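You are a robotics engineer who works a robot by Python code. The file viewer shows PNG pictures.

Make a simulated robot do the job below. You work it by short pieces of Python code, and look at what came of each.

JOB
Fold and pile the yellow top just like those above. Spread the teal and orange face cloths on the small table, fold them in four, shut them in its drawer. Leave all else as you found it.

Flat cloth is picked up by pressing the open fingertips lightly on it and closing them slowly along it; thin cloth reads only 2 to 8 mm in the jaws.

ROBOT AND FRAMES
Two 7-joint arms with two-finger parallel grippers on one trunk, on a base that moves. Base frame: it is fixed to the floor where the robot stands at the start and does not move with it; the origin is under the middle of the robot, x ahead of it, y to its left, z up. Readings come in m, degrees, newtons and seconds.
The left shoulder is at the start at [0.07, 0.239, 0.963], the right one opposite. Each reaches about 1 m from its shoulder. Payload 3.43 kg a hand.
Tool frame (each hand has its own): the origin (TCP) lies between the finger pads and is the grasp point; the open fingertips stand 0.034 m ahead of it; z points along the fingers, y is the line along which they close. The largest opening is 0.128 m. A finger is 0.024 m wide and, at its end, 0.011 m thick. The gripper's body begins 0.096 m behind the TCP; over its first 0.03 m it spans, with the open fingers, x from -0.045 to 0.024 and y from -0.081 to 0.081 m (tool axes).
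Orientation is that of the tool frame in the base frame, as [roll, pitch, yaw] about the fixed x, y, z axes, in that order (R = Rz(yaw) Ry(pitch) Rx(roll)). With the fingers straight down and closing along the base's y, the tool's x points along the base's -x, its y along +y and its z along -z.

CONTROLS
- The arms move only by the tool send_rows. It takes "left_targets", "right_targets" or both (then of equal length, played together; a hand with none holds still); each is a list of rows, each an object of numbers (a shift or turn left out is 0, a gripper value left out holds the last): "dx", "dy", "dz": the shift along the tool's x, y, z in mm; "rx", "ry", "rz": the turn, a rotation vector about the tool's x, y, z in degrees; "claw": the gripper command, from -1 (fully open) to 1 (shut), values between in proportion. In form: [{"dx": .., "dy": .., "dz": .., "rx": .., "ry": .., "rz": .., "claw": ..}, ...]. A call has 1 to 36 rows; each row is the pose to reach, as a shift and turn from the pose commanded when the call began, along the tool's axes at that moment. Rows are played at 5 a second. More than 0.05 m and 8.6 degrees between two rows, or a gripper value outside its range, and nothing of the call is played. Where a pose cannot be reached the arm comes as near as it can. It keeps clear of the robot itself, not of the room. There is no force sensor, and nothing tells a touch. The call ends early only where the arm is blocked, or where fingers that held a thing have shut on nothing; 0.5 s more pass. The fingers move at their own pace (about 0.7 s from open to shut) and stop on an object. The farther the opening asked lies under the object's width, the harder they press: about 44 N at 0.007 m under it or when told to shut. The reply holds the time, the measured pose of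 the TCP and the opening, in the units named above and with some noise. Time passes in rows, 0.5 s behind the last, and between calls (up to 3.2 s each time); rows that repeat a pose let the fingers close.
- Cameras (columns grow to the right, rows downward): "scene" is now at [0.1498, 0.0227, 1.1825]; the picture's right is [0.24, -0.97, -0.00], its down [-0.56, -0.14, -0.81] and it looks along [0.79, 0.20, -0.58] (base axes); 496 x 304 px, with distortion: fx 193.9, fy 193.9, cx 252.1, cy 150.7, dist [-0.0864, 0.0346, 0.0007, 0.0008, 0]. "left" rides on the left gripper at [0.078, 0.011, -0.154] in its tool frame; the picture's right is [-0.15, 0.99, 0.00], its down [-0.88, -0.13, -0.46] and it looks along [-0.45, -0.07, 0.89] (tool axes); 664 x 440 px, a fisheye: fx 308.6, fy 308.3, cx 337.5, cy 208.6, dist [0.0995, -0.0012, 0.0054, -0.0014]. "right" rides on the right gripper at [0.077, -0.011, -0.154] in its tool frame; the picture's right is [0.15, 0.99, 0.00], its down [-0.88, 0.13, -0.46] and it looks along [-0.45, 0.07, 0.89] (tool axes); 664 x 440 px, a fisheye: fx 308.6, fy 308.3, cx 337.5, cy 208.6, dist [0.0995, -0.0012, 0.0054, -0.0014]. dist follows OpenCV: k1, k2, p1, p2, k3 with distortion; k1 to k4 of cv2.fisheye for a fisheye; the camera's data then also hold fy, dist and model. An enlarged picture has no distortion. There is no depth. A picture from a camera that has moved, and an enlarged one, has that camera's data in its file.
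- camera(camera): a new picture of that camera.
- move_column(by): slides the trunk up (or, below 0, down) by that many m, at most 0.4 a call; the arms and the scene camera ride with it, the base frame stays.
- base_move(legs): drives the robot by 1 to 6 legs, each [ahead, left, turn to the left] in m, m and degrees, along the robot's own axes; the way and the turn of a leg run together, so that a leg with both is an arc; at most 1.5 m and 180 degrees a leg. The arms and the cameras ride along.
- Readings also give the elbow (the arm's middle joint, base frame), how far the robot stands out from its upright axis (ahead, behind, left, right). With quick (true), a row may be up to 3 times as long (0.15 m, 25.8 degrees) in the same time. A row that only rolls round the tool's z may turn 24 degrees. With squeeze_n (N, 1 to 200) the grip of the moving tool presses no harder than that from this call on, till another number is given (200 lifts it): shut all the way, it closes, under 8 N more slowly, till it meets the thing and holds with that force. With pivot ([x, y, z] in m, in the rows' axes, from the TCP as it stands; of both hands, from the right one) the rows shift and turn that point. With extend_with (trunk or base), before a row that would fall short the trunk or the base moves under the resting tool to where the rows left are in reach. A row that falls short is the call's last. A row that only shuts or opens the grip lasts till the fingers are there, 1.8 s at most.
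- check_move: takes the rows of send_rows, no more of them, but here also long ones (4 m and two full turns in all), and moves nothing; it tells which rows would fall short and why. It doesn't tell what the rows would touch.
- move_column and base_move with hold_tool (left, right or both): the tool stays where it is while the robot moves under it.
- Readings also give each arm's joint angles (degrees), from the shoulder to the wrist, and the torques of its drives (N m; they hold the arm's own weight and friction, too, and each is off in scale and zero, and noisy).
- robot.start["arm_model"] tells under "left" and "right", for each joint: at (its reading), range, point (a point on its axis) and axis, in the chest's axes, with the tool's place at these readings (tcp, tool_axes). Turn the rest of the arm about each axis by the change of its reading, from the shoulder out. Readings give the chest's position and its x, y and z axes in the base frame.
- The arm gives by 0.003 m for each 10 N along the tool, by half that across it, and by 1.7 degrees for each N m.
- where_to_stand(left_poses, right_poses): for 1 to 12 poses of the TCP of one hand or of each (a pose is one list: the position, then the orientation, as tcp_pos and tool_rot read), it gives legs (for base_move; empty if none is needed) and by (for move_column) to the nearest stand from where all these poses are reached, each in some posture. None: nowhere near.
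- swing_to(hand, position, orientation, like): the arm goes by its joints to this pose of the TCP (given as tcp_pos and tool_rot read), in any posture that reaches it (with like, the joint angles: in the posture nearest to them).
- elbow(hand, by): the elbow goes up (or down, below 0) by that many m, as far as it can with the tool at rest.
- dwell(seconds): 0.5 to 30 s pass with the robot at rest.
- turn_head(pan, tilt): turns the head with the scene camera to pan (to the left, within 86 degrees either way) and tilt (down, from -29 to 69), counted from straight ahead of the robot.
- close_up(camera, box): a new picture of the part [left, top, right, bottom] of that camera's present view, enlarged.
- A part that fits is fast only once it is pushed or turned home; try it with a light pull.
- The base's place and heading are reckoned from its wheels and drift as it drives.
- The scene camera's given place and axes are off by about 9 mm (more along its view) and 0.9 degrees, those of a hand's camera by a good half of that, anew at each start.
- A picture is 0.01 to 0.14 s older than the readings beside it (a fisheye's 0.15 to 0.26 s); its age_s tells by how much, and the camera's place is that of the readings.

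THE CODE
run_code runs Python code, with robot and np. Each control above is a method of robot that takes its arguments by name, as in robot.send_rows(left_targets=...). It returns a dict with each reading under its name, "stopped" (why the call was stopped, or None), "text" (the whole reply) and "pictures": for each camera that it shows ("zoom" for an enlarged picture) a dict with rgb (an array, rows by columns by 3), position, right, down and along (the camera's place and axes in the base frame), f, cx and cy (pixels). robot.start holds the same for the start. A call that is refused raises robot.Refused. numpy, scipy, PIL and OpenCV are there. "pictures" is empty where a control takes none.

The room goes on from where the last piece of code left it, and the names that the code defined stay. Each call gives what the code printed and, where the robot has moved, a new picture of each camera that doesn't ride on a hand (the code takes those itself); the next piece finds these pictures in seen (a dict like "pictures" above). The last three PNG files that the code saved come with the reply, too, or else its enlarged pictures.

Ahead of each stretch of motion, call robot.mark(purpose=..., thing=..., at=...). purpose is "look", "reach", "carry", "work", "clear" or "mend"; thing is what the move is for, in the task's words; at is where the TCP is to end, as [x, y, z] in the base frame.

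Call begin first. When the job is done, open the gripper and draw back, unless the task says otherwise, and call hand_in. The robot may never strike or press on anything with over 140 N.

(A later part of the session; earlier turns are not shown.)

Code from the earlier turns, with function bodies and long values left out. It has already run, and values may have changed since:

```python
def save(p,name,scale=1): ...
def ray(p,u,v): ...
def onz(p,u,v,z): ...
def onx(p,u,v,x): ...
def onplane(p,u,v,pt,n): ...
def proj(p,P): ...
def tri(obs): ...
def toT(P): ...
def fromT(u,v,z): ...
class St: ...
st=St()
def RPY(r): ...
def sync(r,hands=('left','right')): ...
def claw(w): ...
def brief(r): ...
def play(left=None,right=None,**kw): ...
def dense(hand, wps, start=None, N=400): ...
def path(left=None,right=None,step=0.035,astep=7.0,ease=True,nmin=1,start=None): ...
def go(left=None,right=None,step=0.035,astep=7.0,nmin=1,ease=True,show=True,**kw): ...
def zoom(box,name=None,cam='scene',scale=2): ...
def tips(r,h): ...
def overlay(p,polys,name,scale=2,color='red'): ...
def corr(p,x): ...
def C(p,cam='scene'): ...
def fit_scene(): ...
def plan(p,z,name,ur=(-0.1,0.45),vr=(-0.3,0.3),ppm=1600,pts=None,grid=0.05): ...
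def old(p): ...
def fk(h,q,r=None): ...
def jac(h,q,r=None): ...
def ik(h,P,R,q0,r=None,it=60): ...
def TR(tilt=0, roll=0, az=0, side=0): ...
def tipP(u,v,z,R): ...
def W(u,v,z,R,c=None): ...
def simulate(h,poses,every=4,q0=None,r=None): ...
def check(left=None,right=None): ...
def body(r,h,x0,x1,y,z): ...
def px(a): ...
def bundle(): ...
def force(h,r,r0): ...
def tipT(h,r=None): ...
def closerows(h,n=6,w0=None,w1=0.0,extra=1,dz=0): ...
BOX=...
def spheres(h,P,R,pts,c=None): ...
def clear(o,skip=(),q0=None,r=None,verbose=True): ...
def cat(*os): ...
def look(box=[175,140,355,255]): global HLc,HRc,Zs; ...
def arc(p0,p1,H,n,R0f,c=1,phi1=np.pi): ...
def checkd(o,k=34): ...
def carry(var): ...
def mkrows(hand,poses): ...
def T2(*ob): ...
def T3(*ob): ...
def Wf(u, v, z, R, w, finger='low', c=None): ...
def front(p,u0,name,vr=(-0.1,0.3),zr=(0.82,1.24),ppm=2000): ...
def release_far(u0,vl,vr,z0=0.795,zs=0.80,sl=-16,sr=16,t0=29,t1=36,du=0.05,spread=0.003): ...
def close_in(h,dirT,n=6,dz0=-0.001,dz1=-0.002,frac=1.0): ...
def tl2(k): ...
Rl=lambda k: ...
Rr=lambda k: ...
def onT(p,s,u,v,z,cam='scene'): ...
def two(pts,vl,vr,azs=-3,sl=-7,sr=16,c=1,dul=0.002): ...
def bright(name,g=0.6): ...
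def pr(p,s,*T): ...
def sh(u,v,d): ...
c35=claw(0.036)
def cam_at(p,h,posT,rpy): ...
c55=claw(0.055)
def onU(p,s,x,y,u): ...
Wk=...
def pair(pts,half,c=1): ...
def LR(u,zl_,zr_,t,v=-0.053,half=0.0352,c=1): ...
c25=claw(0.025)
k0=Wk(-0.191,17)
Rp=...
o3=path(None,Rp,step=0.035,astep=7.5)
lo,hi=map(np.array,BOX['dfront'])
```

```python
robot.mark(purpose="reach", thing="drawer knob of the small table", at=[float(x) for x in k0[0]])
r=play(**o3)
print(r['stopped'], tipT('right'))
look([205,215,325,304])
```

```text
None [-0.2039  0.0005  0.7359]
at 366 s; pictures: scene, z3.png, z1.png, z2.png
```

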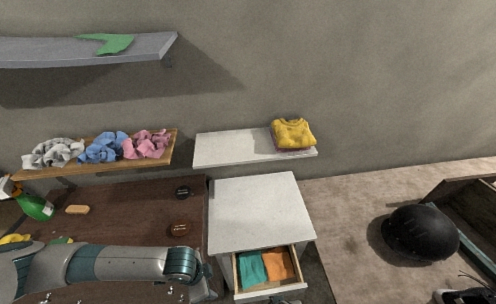

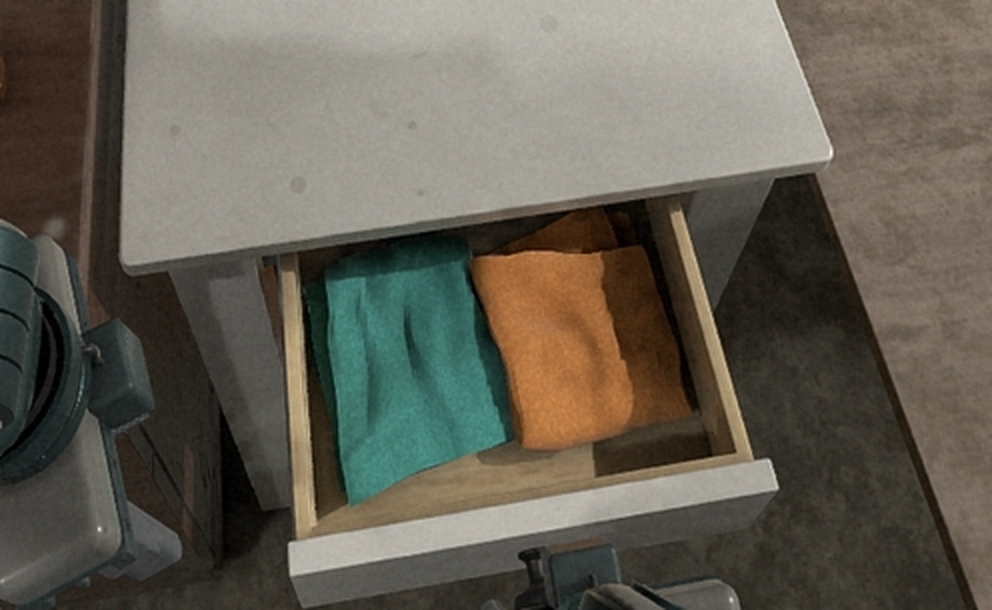

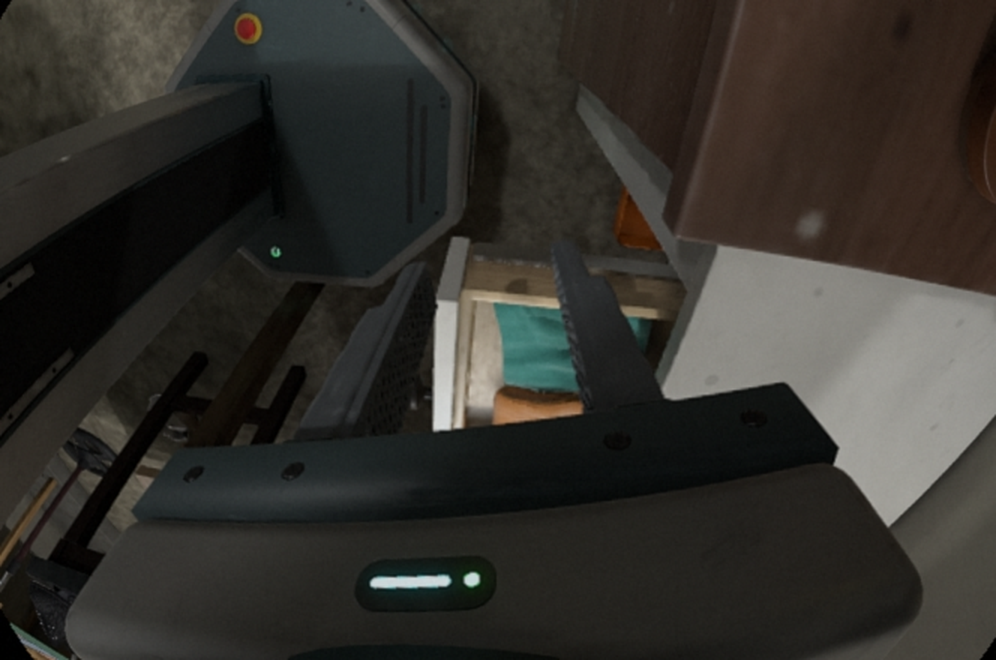

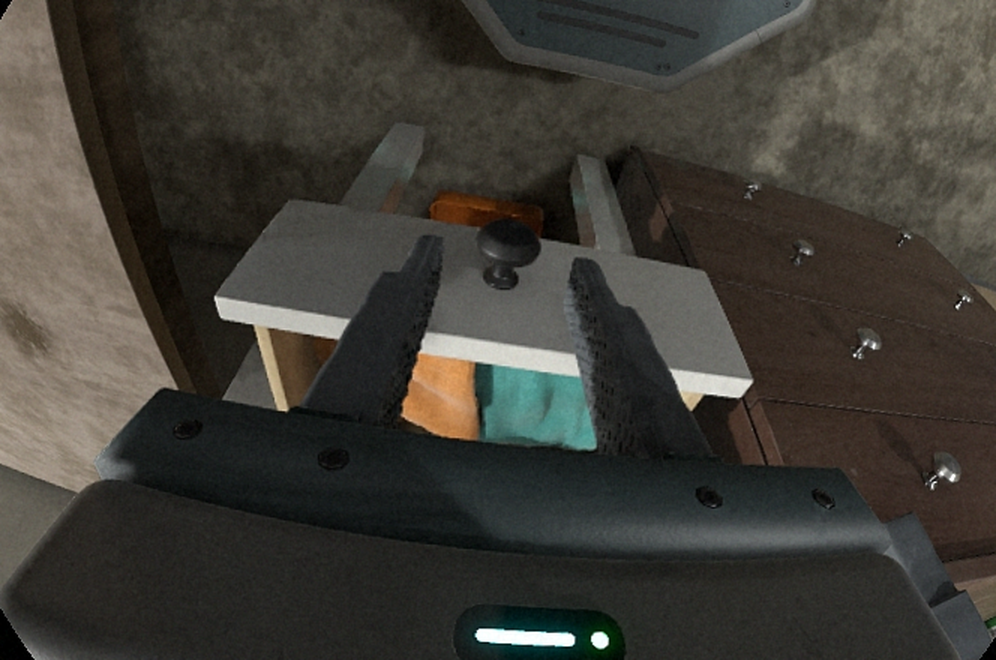

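```python
def wk(u,t,c): 
    k=Wk(u,t); return (k[0],k[1],c)
oa=path(None,[wk(-0.191,17,c55)],step=0.025,astep=7.5)
oa['right'].append(wk(-0.191,17,1))
pts=[wk(-0.14,22,1),wk(-0.08,30,1),wk(-0.03,37,1),wk(0.004,40,1)]
ob=path(None,pts,step=0.022,astep=7.5,start={'right':wk(-0.191,17,1)}) if True else None
print(len(oa['right']),len(ob['right']))
oc={'right':oa['right']+ob['right']}
print(clear(oc,skip=('dfront','dwall','dL','dR'))); checkd(oc)
for p,R_,cw in oc['right']: print(np.round(toT(p+R_.apply([0,0,0.034])),4),round(cw,2))
```

```text
5 10
right joint margins [ 53.  40.  94.  28. 138.  32. 108.] end [ -1.  17. -50.  91. -26. -56.  64.]
{('right', 'table'): (0.053, 'body', 14)}
None
every row is in reach
[-0.2    -0.0005  0.725 ] 0.14
[-0.1946 -0.0005  0.7068] 0.14
[-0.1906 -0.0005  0.6932] 0.14
[-0.1887 -0.0005  0.6868] 0.14
[-0.1887 -0.0005  0.6868] 1
[-0.1762 -0.0005  0.6869] 1.0
[-0.1534 -0.0005  0.687 ] 1.0
[-0.1306 -0.0005  0.6871] 1.0
[-0.1075 -0.0005  0.6873] 1.0
[-0.0844 -0.0005  0.6875] 1.0
[-0.0613 -0.0005  0.6877] 1.0
[-0.0382 -0.0005  0.6879] 1.0
[-0.0155 -0.0005  0.6881] 1.0
[ 0.0013 -0.0005  0.6883] 1.0
[ 0.0091 -0.0005  0.6884] 1.0
at 366 s; pictures: scene
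```

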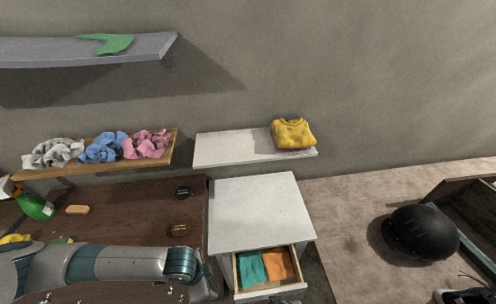

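```python
robot.mark(purpose="reach", thing="drawer knob of the small table", at=[float(x) for x in k0[0]])
rg=play(**oa)
print(rg['stopped'], tipT('right'), {k:v for k,v in rg.items() if 'open' in k})
op=[v for k,v in rg.items() if k.startswith('right') and 'open' in k][0]
if rg['stopped'] is None and 0.025<float(op)<0.04:
    pts=[wk(-0.14,22,1),wk(-0.08,30,1),wk(-0.03,37,1),wk(0.004,40,1)]
    ob=path(None,pts,step=0.022,astep=7.5)
    ob['right']+= [wk(0.008,40,1),wk(0.011,40,1)]
    robot.mark(purpose="work", thing="drawer of the small table", at=[float(x) for x in ob['right'][-1][0]])
    rs=play(**ob)
    print(rs['stopped'], tipT('right'), 'cmd tip', np.round(toT(ob['right'][-1][0]+ob['right'][-1][1].apply([0,0,0.034])),4), {k:v for k,v in rs.items() if 'open' in k})
    print(force('right',rs,rg))
look([205,215,325,304])
```

```text
None [-0.1898  0.0012  0.6874] {}
Traceback (most recent call last):
  File "code206", line 4, in <module>
    op=[v for k,v in rg.items() if k.startswith('right') and 'open' in k][0]
       ~~~~~~~~~~~~~~~~~~~~~~~~~~~~~~~~~~~~~~~~~~~~~~~~~~~~~~~~~~~~~~~~~~^^^
IndexError: list index out of range
at 368 s; pictures: scene
```

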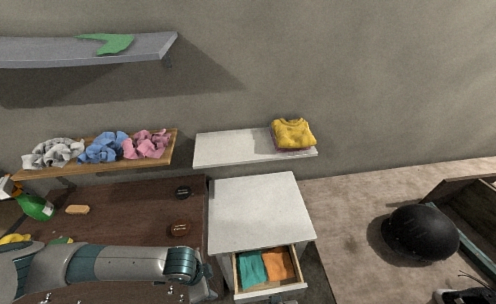

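```python
print({k:v for k,v in rg.items() if k.startswith('right')})
Za=zoom([240,110,440,290],'z1.png','right')
```

```text
{'right_tcp_pos': [0.7386, -0.1864, 0.7199], 'right_tool_rot': [179.8, 16.9, -174.5], 'right_gripper_width': 0.0339, 'right_joint angles': [-12.3, 20.8, -52.2, 108.9, -11.6, -75.3, 57.6], 'right_joint torques': [1.43, 2.79, 2.23, 8.23, -0.77, 0.08, 0.0], 'right_elbow': [0.505, -0.484, 1.008], "right joints allow a turn about the tool's z of": [100.0, -310.0]}
at 368 s; pictures: z1.png
```

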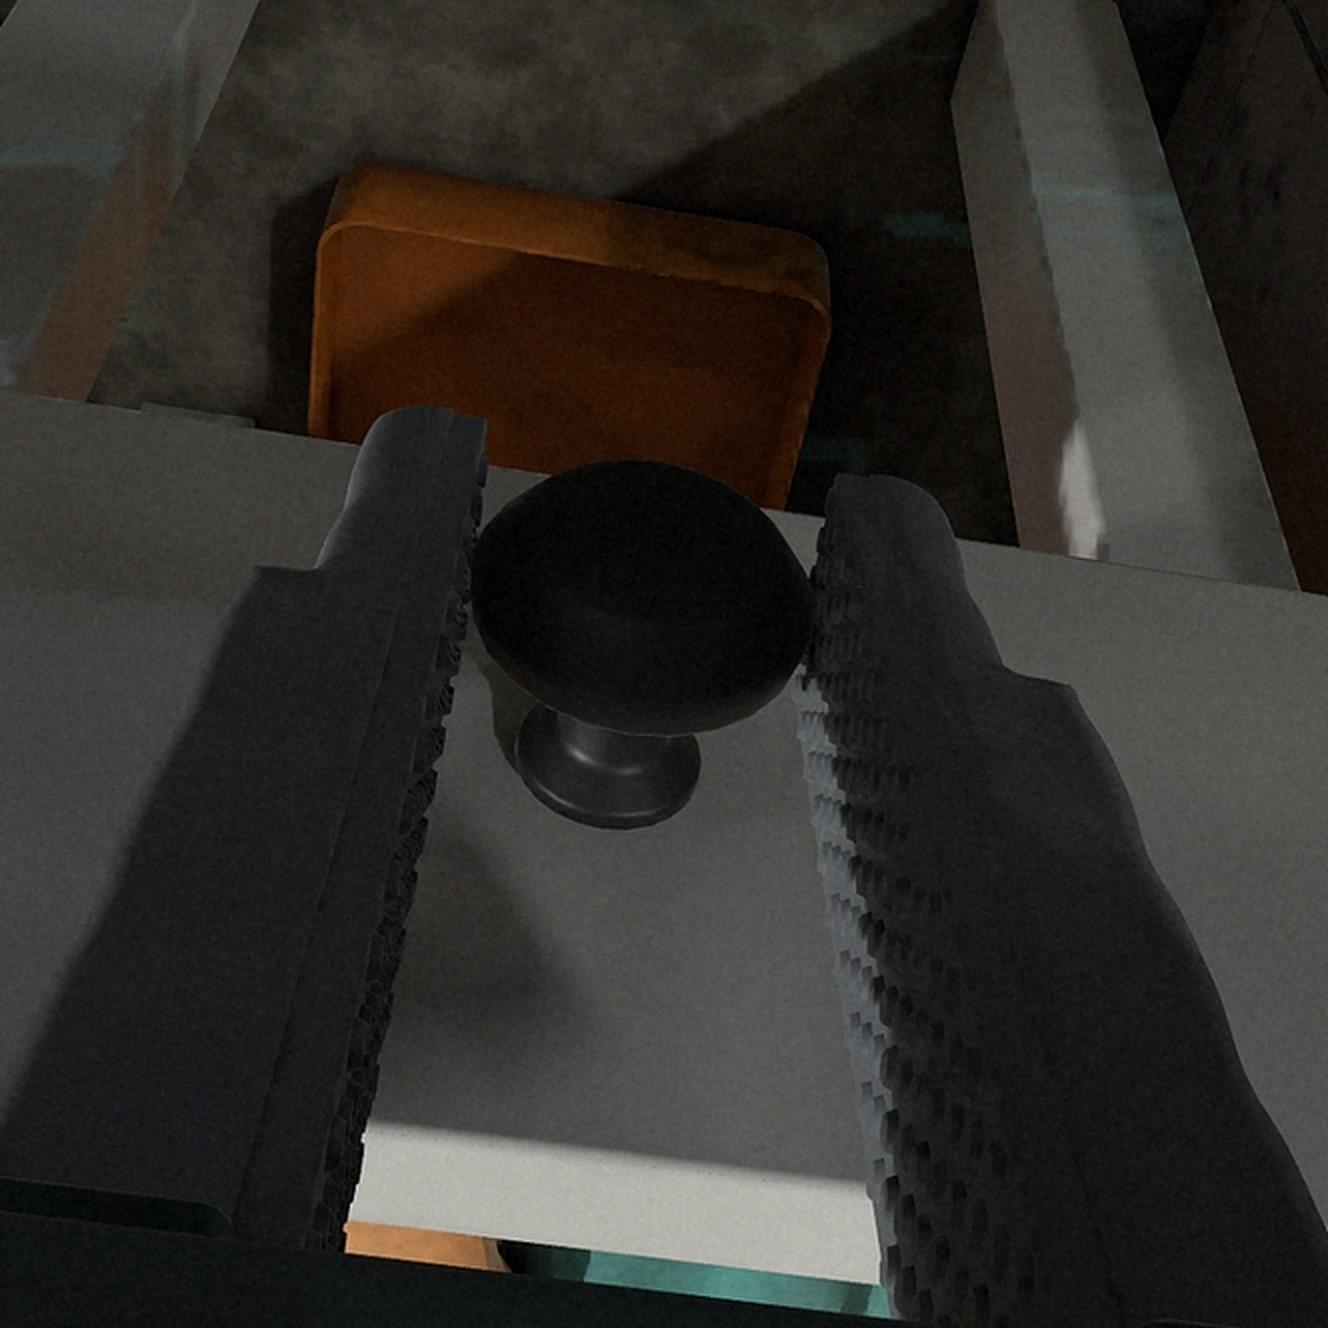

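```python
pts=[wk(-0.14,22,1),wk(-0.08,30,1),wk(-0.03,37,1),wk(0.004,40,1)]
ob=path(None,pts,step=0.022,astep=7.5)
ob['right']+= [wk(0.008,40,1),wk(0.011,40,1)]
robot.mark(purpose="work", thing="drawer of the small table", at=[float(x) for x in ob['right'][-1][0]])
rs=play(**ob)
print(rs['stopped'], tipT('right'), 'cmd tip', np.round(toT(ob['right'][-1][0]+ob['right'][-1][1].apply([0,0,0.034])),4), rs['right_gripper_width'], rs['right_joint torques'])
print(force('right',rs,rg))
look([205,215,325,304])
```

```text
None [ 0.0135 -0.0002  0.6889] cmd tip [ 0.0161 -0.0005  0.6884] 0.0342 [10.82, -2.86, 2.05, 8.79, -0.96, 1.66, -0.11]
[-15.0337  -8.5566   8.8751]
at 370 s; pictures: scene, z3.png, z1.png, z2.png
```

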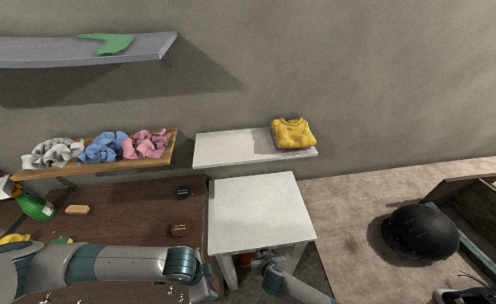

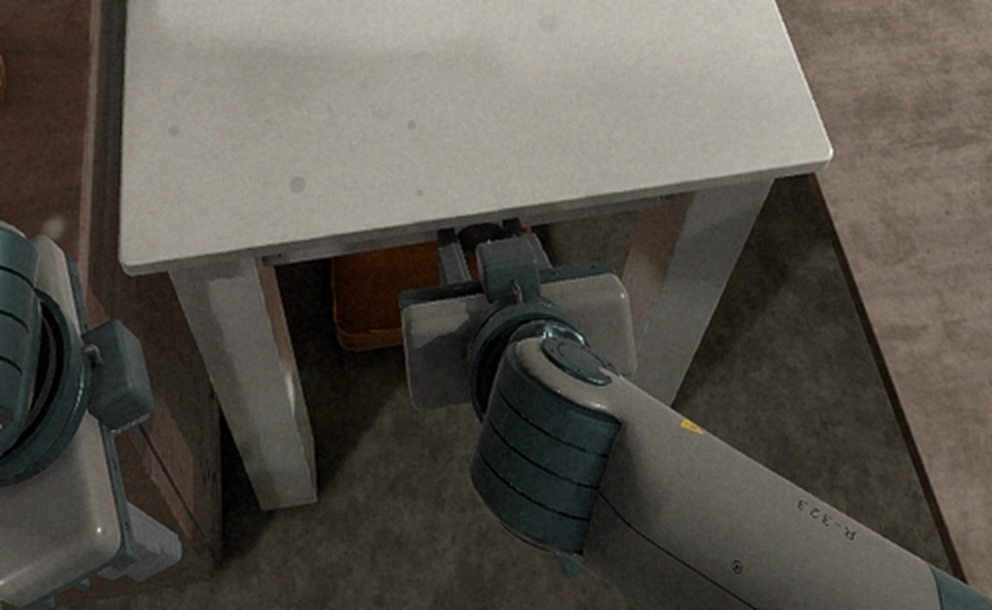

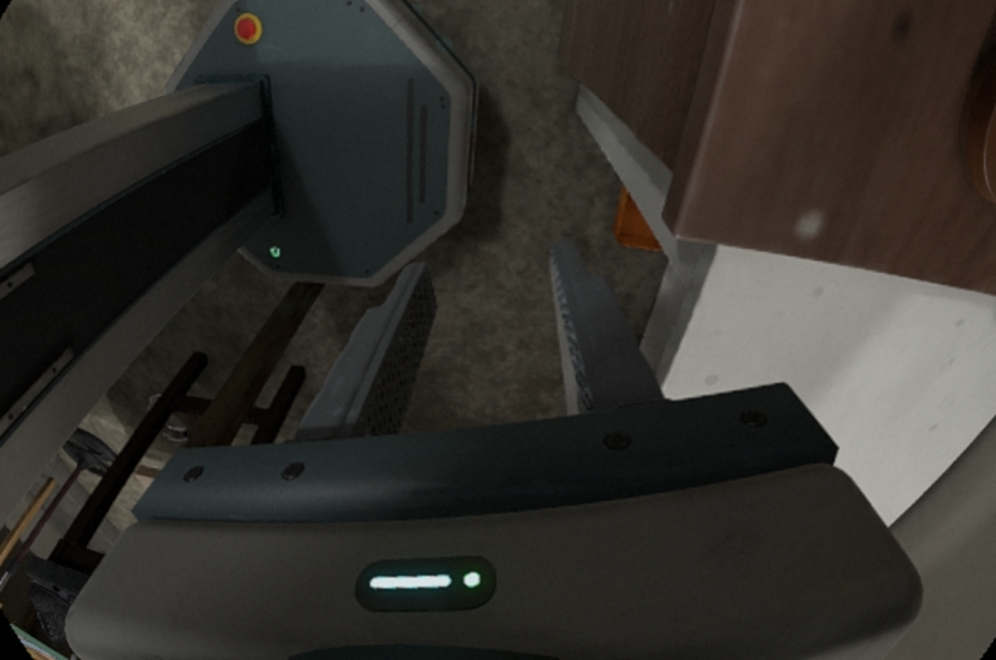

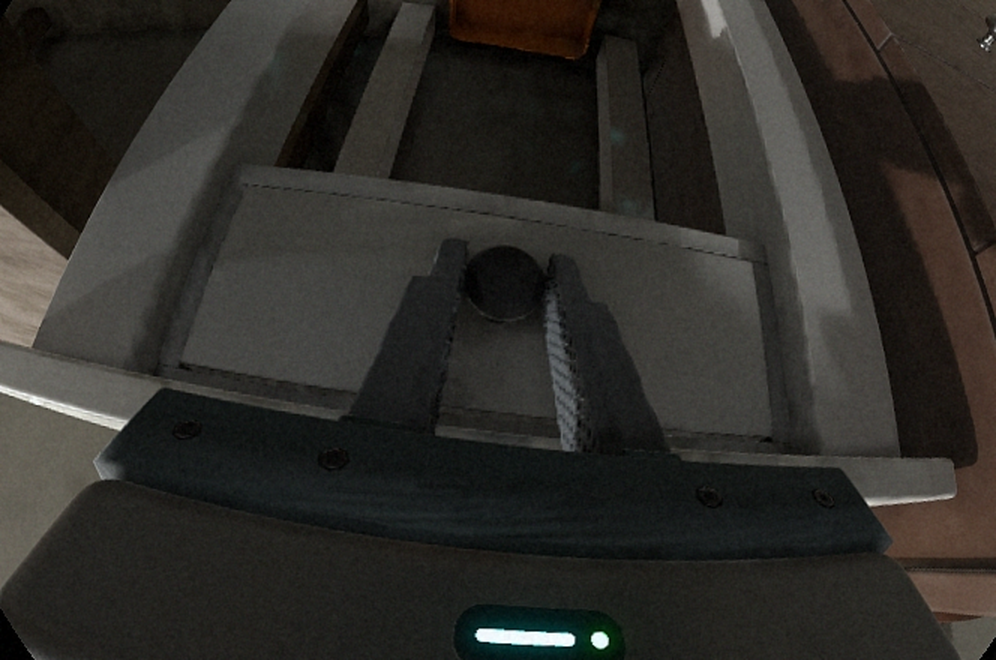

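```python
for k in ('dfront','dwall','dL','dR'): BOX.pop(k,None)
Lcur=W(-0.13,0.21,0.825,TR(0,75,side=-8),c55)
rel=wk(0.009,40,c55)
od=path([W(-0.145,0.205,0.845,TR(2,72,side=-7),c55),W(-0.18,0.195,0.88,TR(5,65,side=-5),-1)],
        [W(-0.035,0,0.733,TR(37,0),c55),W(-0.10,-0.02,0.79,TR(30,-4),-0.5),W(-0.16,-0.06,0.84,TR(24,-10),-1)],step=0.035,astep=7.5,start={'left':Lcur,'right':rel})
oe={'left':[Lcur,Lcur]+od['left'],'right':[rel,rel]+od['right']}
print(len(oe['left']),len(oe['right']))
cl=clear(oe); checkd(oe)
for p,R_,cw in oe['right']: print(np.round(toT(p+R_.apply([0,0,0.034])),4),round(cw,2))
```

```text
Traceback (most recent call last):
  File "code209", line 4, in <module>
    od=path([W(-0.145,0.205,0.845,TR(2,72,side=-7),c55),W(-0.18,0.195,0.88,TR(5,65,side=-5),-1)],
  File "code9", line 57, in path
    f=PchipInterpolator(t,P,axis=0) if K>2 else (lambda x:P[0]+np.outer(x/t[-1],P[1]-P[0]))
      ~~~~~~~~~~~~~~~~~^^^^^^^^^^^^
ValueError: The length of `y` along `axis`=0 doesn't match the length of `x`
at 370 s; pictures: none, as the robot has not moved
```

```python
od=path([W(-0.14,0.207,0.838,TR(1,73,side=-7),c55),W(-0.16,0.20,0.86,TR(3,69,side=-6),-0.4),W(-0.18,0.195,0.88,TR(5,65,side=-5),-1)],
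        [W(-0.035,0,0.733,TR(37,0),c55),W(-0.10,-0.02,0.79,TR(30,-4),-0.5),W(-0.16,-0.06,0.84,TR(24,-10),-1)],step=0.035,astep=7.5,start={'left':Lcur,'right':rel})
oe={'left':[Lcur]+od['left'],'right':[wk(0.011,40,c55)]+od['right']}
print(len(oe['left']),len(oe['right']))
cl=clear(oe); checkd(oe)
for p,R_,cw in oe['right']: print(np.round(toT(p+R_.apply([0,0,0.034])),4),round(cw,2))
print(np.round(st.cmd['left'][0]-Lcur[0],4), (st.cmd['left'][1]*Lcur[1].inv()).magnitude())
```

```text
10 10
left joint margins [113.  57.  43.   7. 122.  25. 131.] end [  47.   34. -103.  137.   33.  -90.   41.]
right joint margins [ 55.  39.  96.   8. 139.  24. 108.] end [-11.  32. -51. 136. -10. -91.  47.]
{('left', 'dresser'): (0.034, 'finger', 0), ('right', 'table'): (0.046, 'body', 0)}
every row is in reach
[ 0.0161 -0.0005  0.6884] 0.14
[0.0011 0.0004 0.7001] 0.14
[-0.0223  0.0004  0.7213] 0.14
[-0.0455 -0.0011  0.7422] 0.04
[-0.069  -0.0073  0.763 ] -0.19
[-0.0922 -0.0166  0.7833] -0.42
[-0.1145 -0.0273  0.8024] -0.62
[-0.1364 -0.0413  0.8208] -0.8
[-0.1526 -0.0537  0.834 ] -0.94
[-0.16 -0.06  0.84] -1.0
[ 0.  0. -0.] 2.2172080224207358e-16
at 370 s; pictures: scene
```

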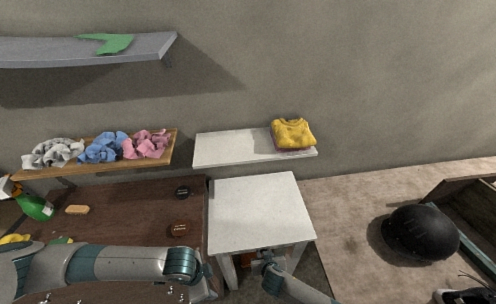

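```python
robot.mark(purpose="clear", thing="drawer of the small table", at=[float(x) for x in oe['right'][-1][0]])
r=play(**oe)
print(r['stopped'], tipT('left'), tipT('right'), r['left_gripper_width'], r['right_gripper_width'])
look([175,100,355,304])
```

```text
None [-0.1798  0.1955  0.8799] [-0.1605 -0.0595  0.8408] 0.128 0.128
at 373 s; pictures: scene, z3.png, z1.png, z2.png
```

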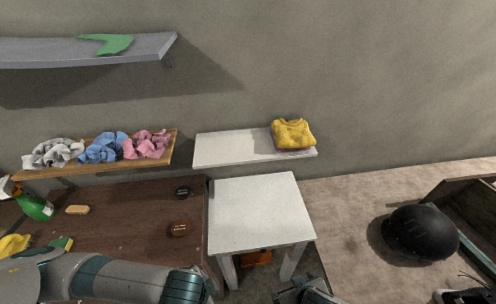

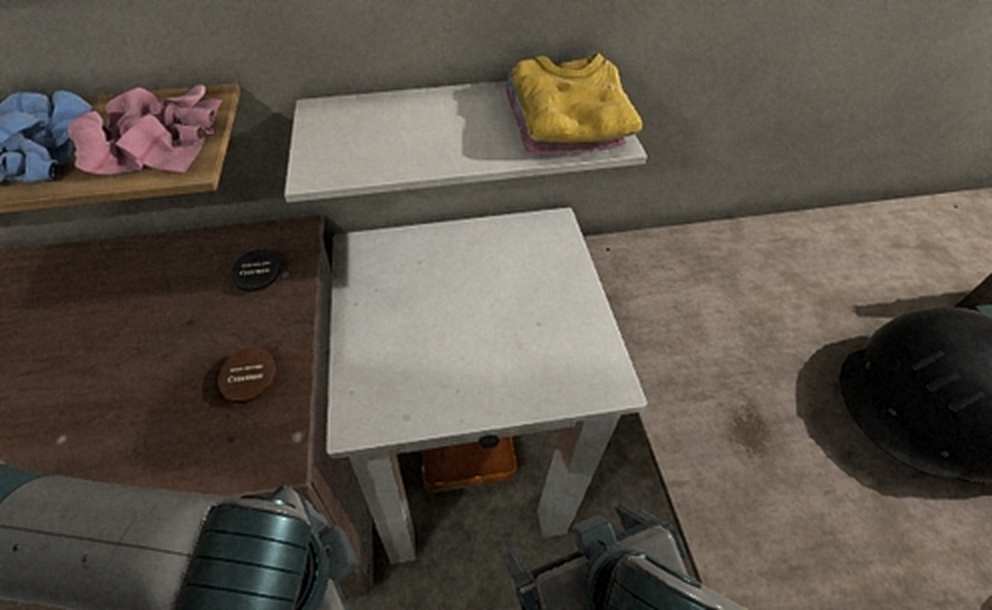

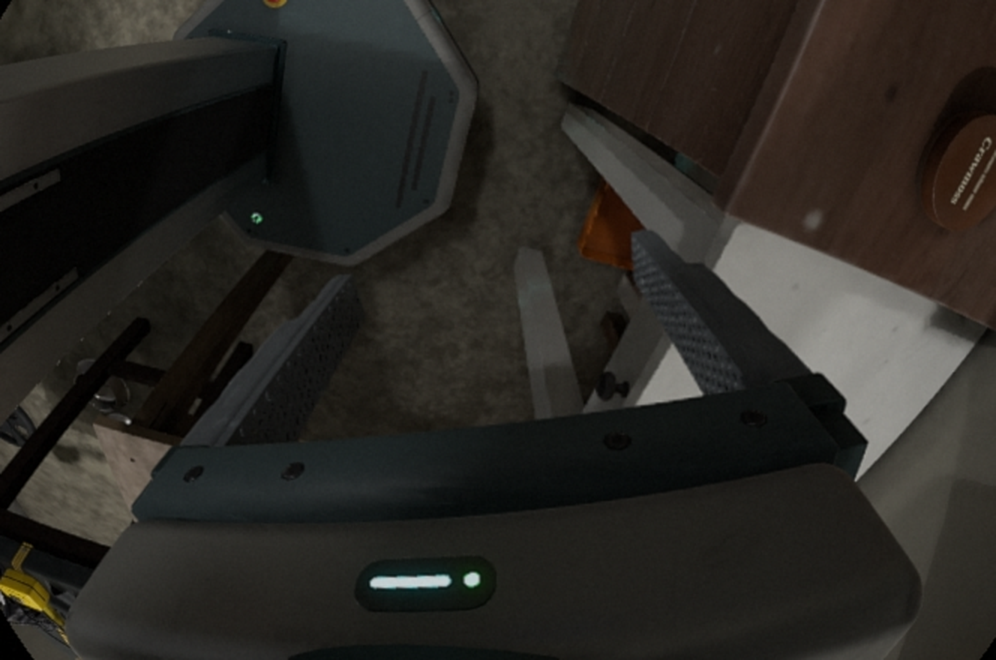

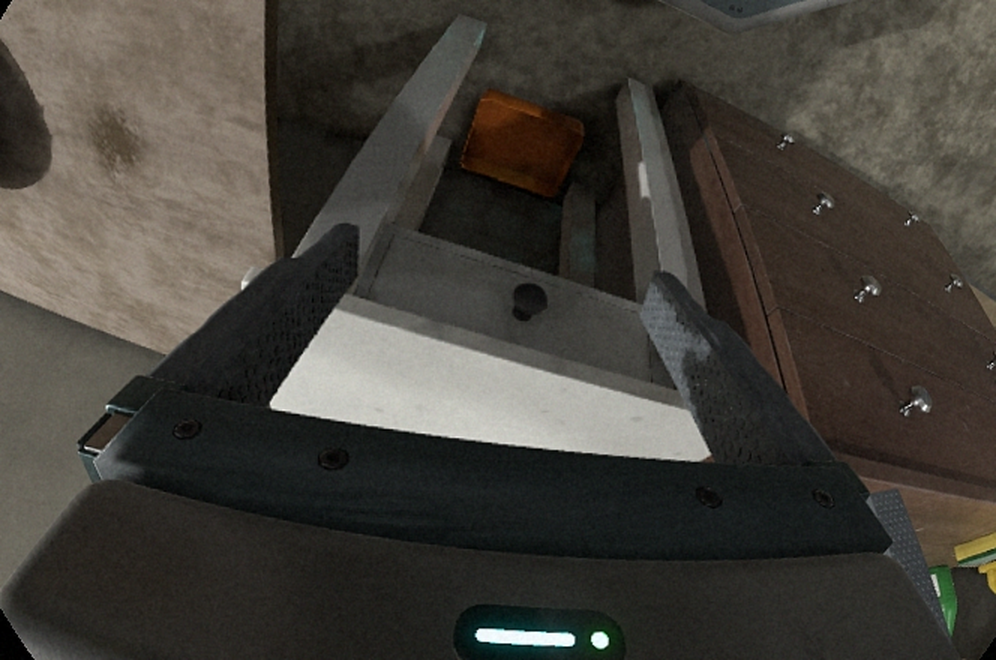

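```python
Za=zoom([225,125,465,290],'z1.png','right')
Zb=zoom([258,105,330,165],'z2.png','scene')
from PIL import Image
im=np.asarray(Image.open('z1.png').convert('RGB')).astype(float)/255
Image.fromarray((np.clip(im**0.6,0,1)*255).astype('uint8')).save('z1.png')
Image.fromarray(robot.start['pictures']['scene']['rgb']).resize((992,608),Image.LANCZOS).save('z3.png')
```

```text
at 373 s; pictures: z2.png, z1.png, z3.png
```

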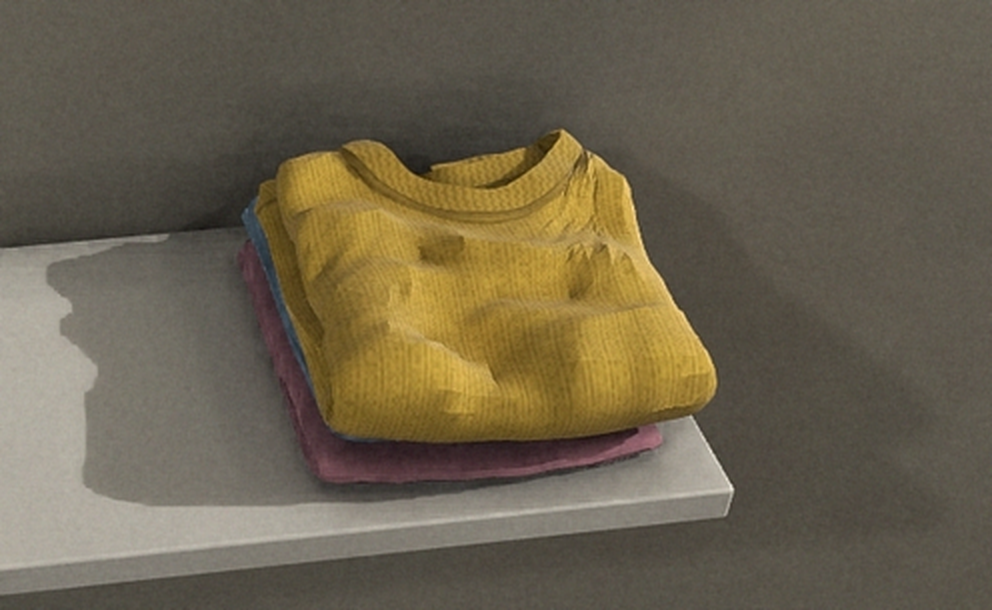

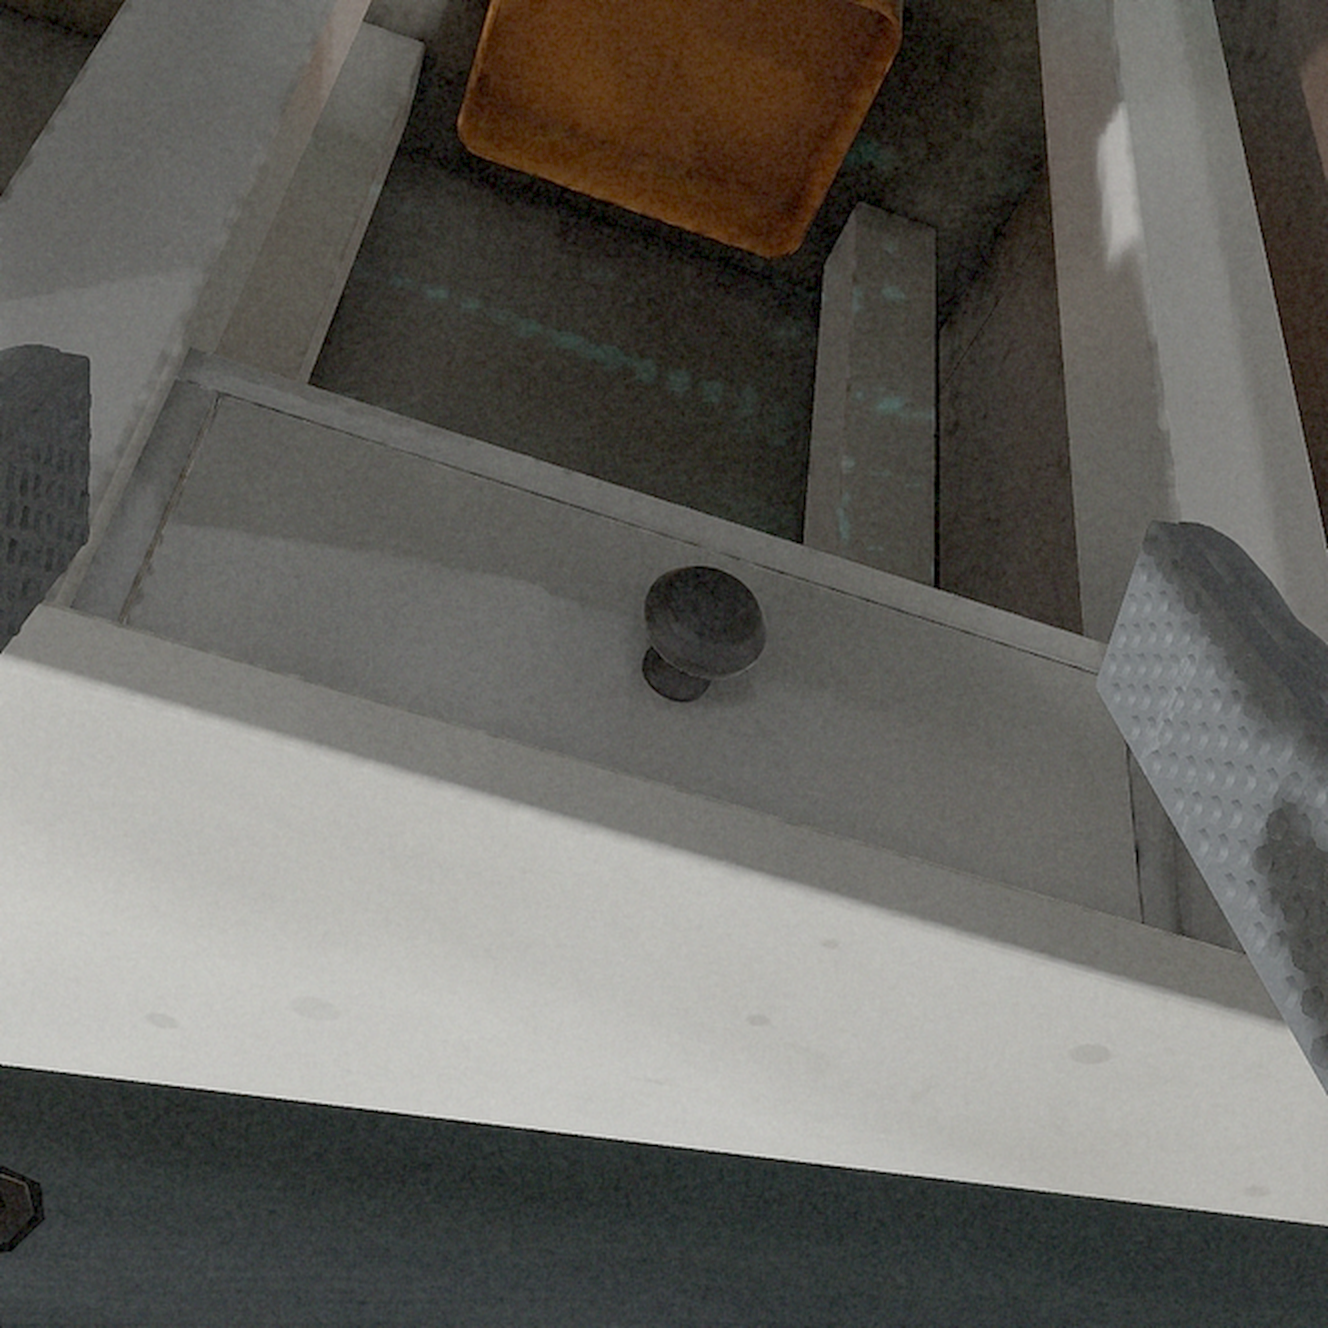

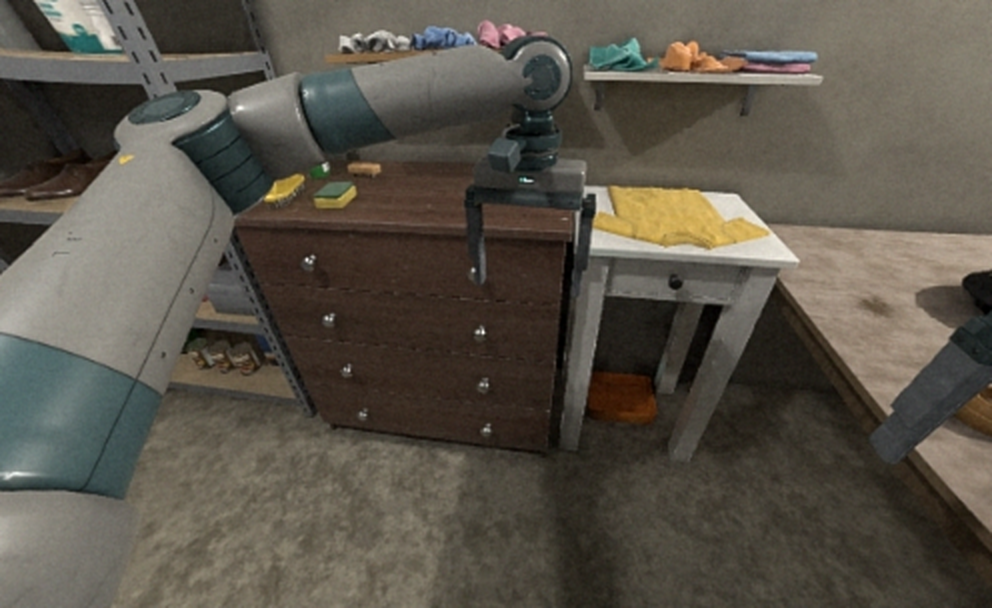

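Request:
hand_in()

```text
Handed in.
```

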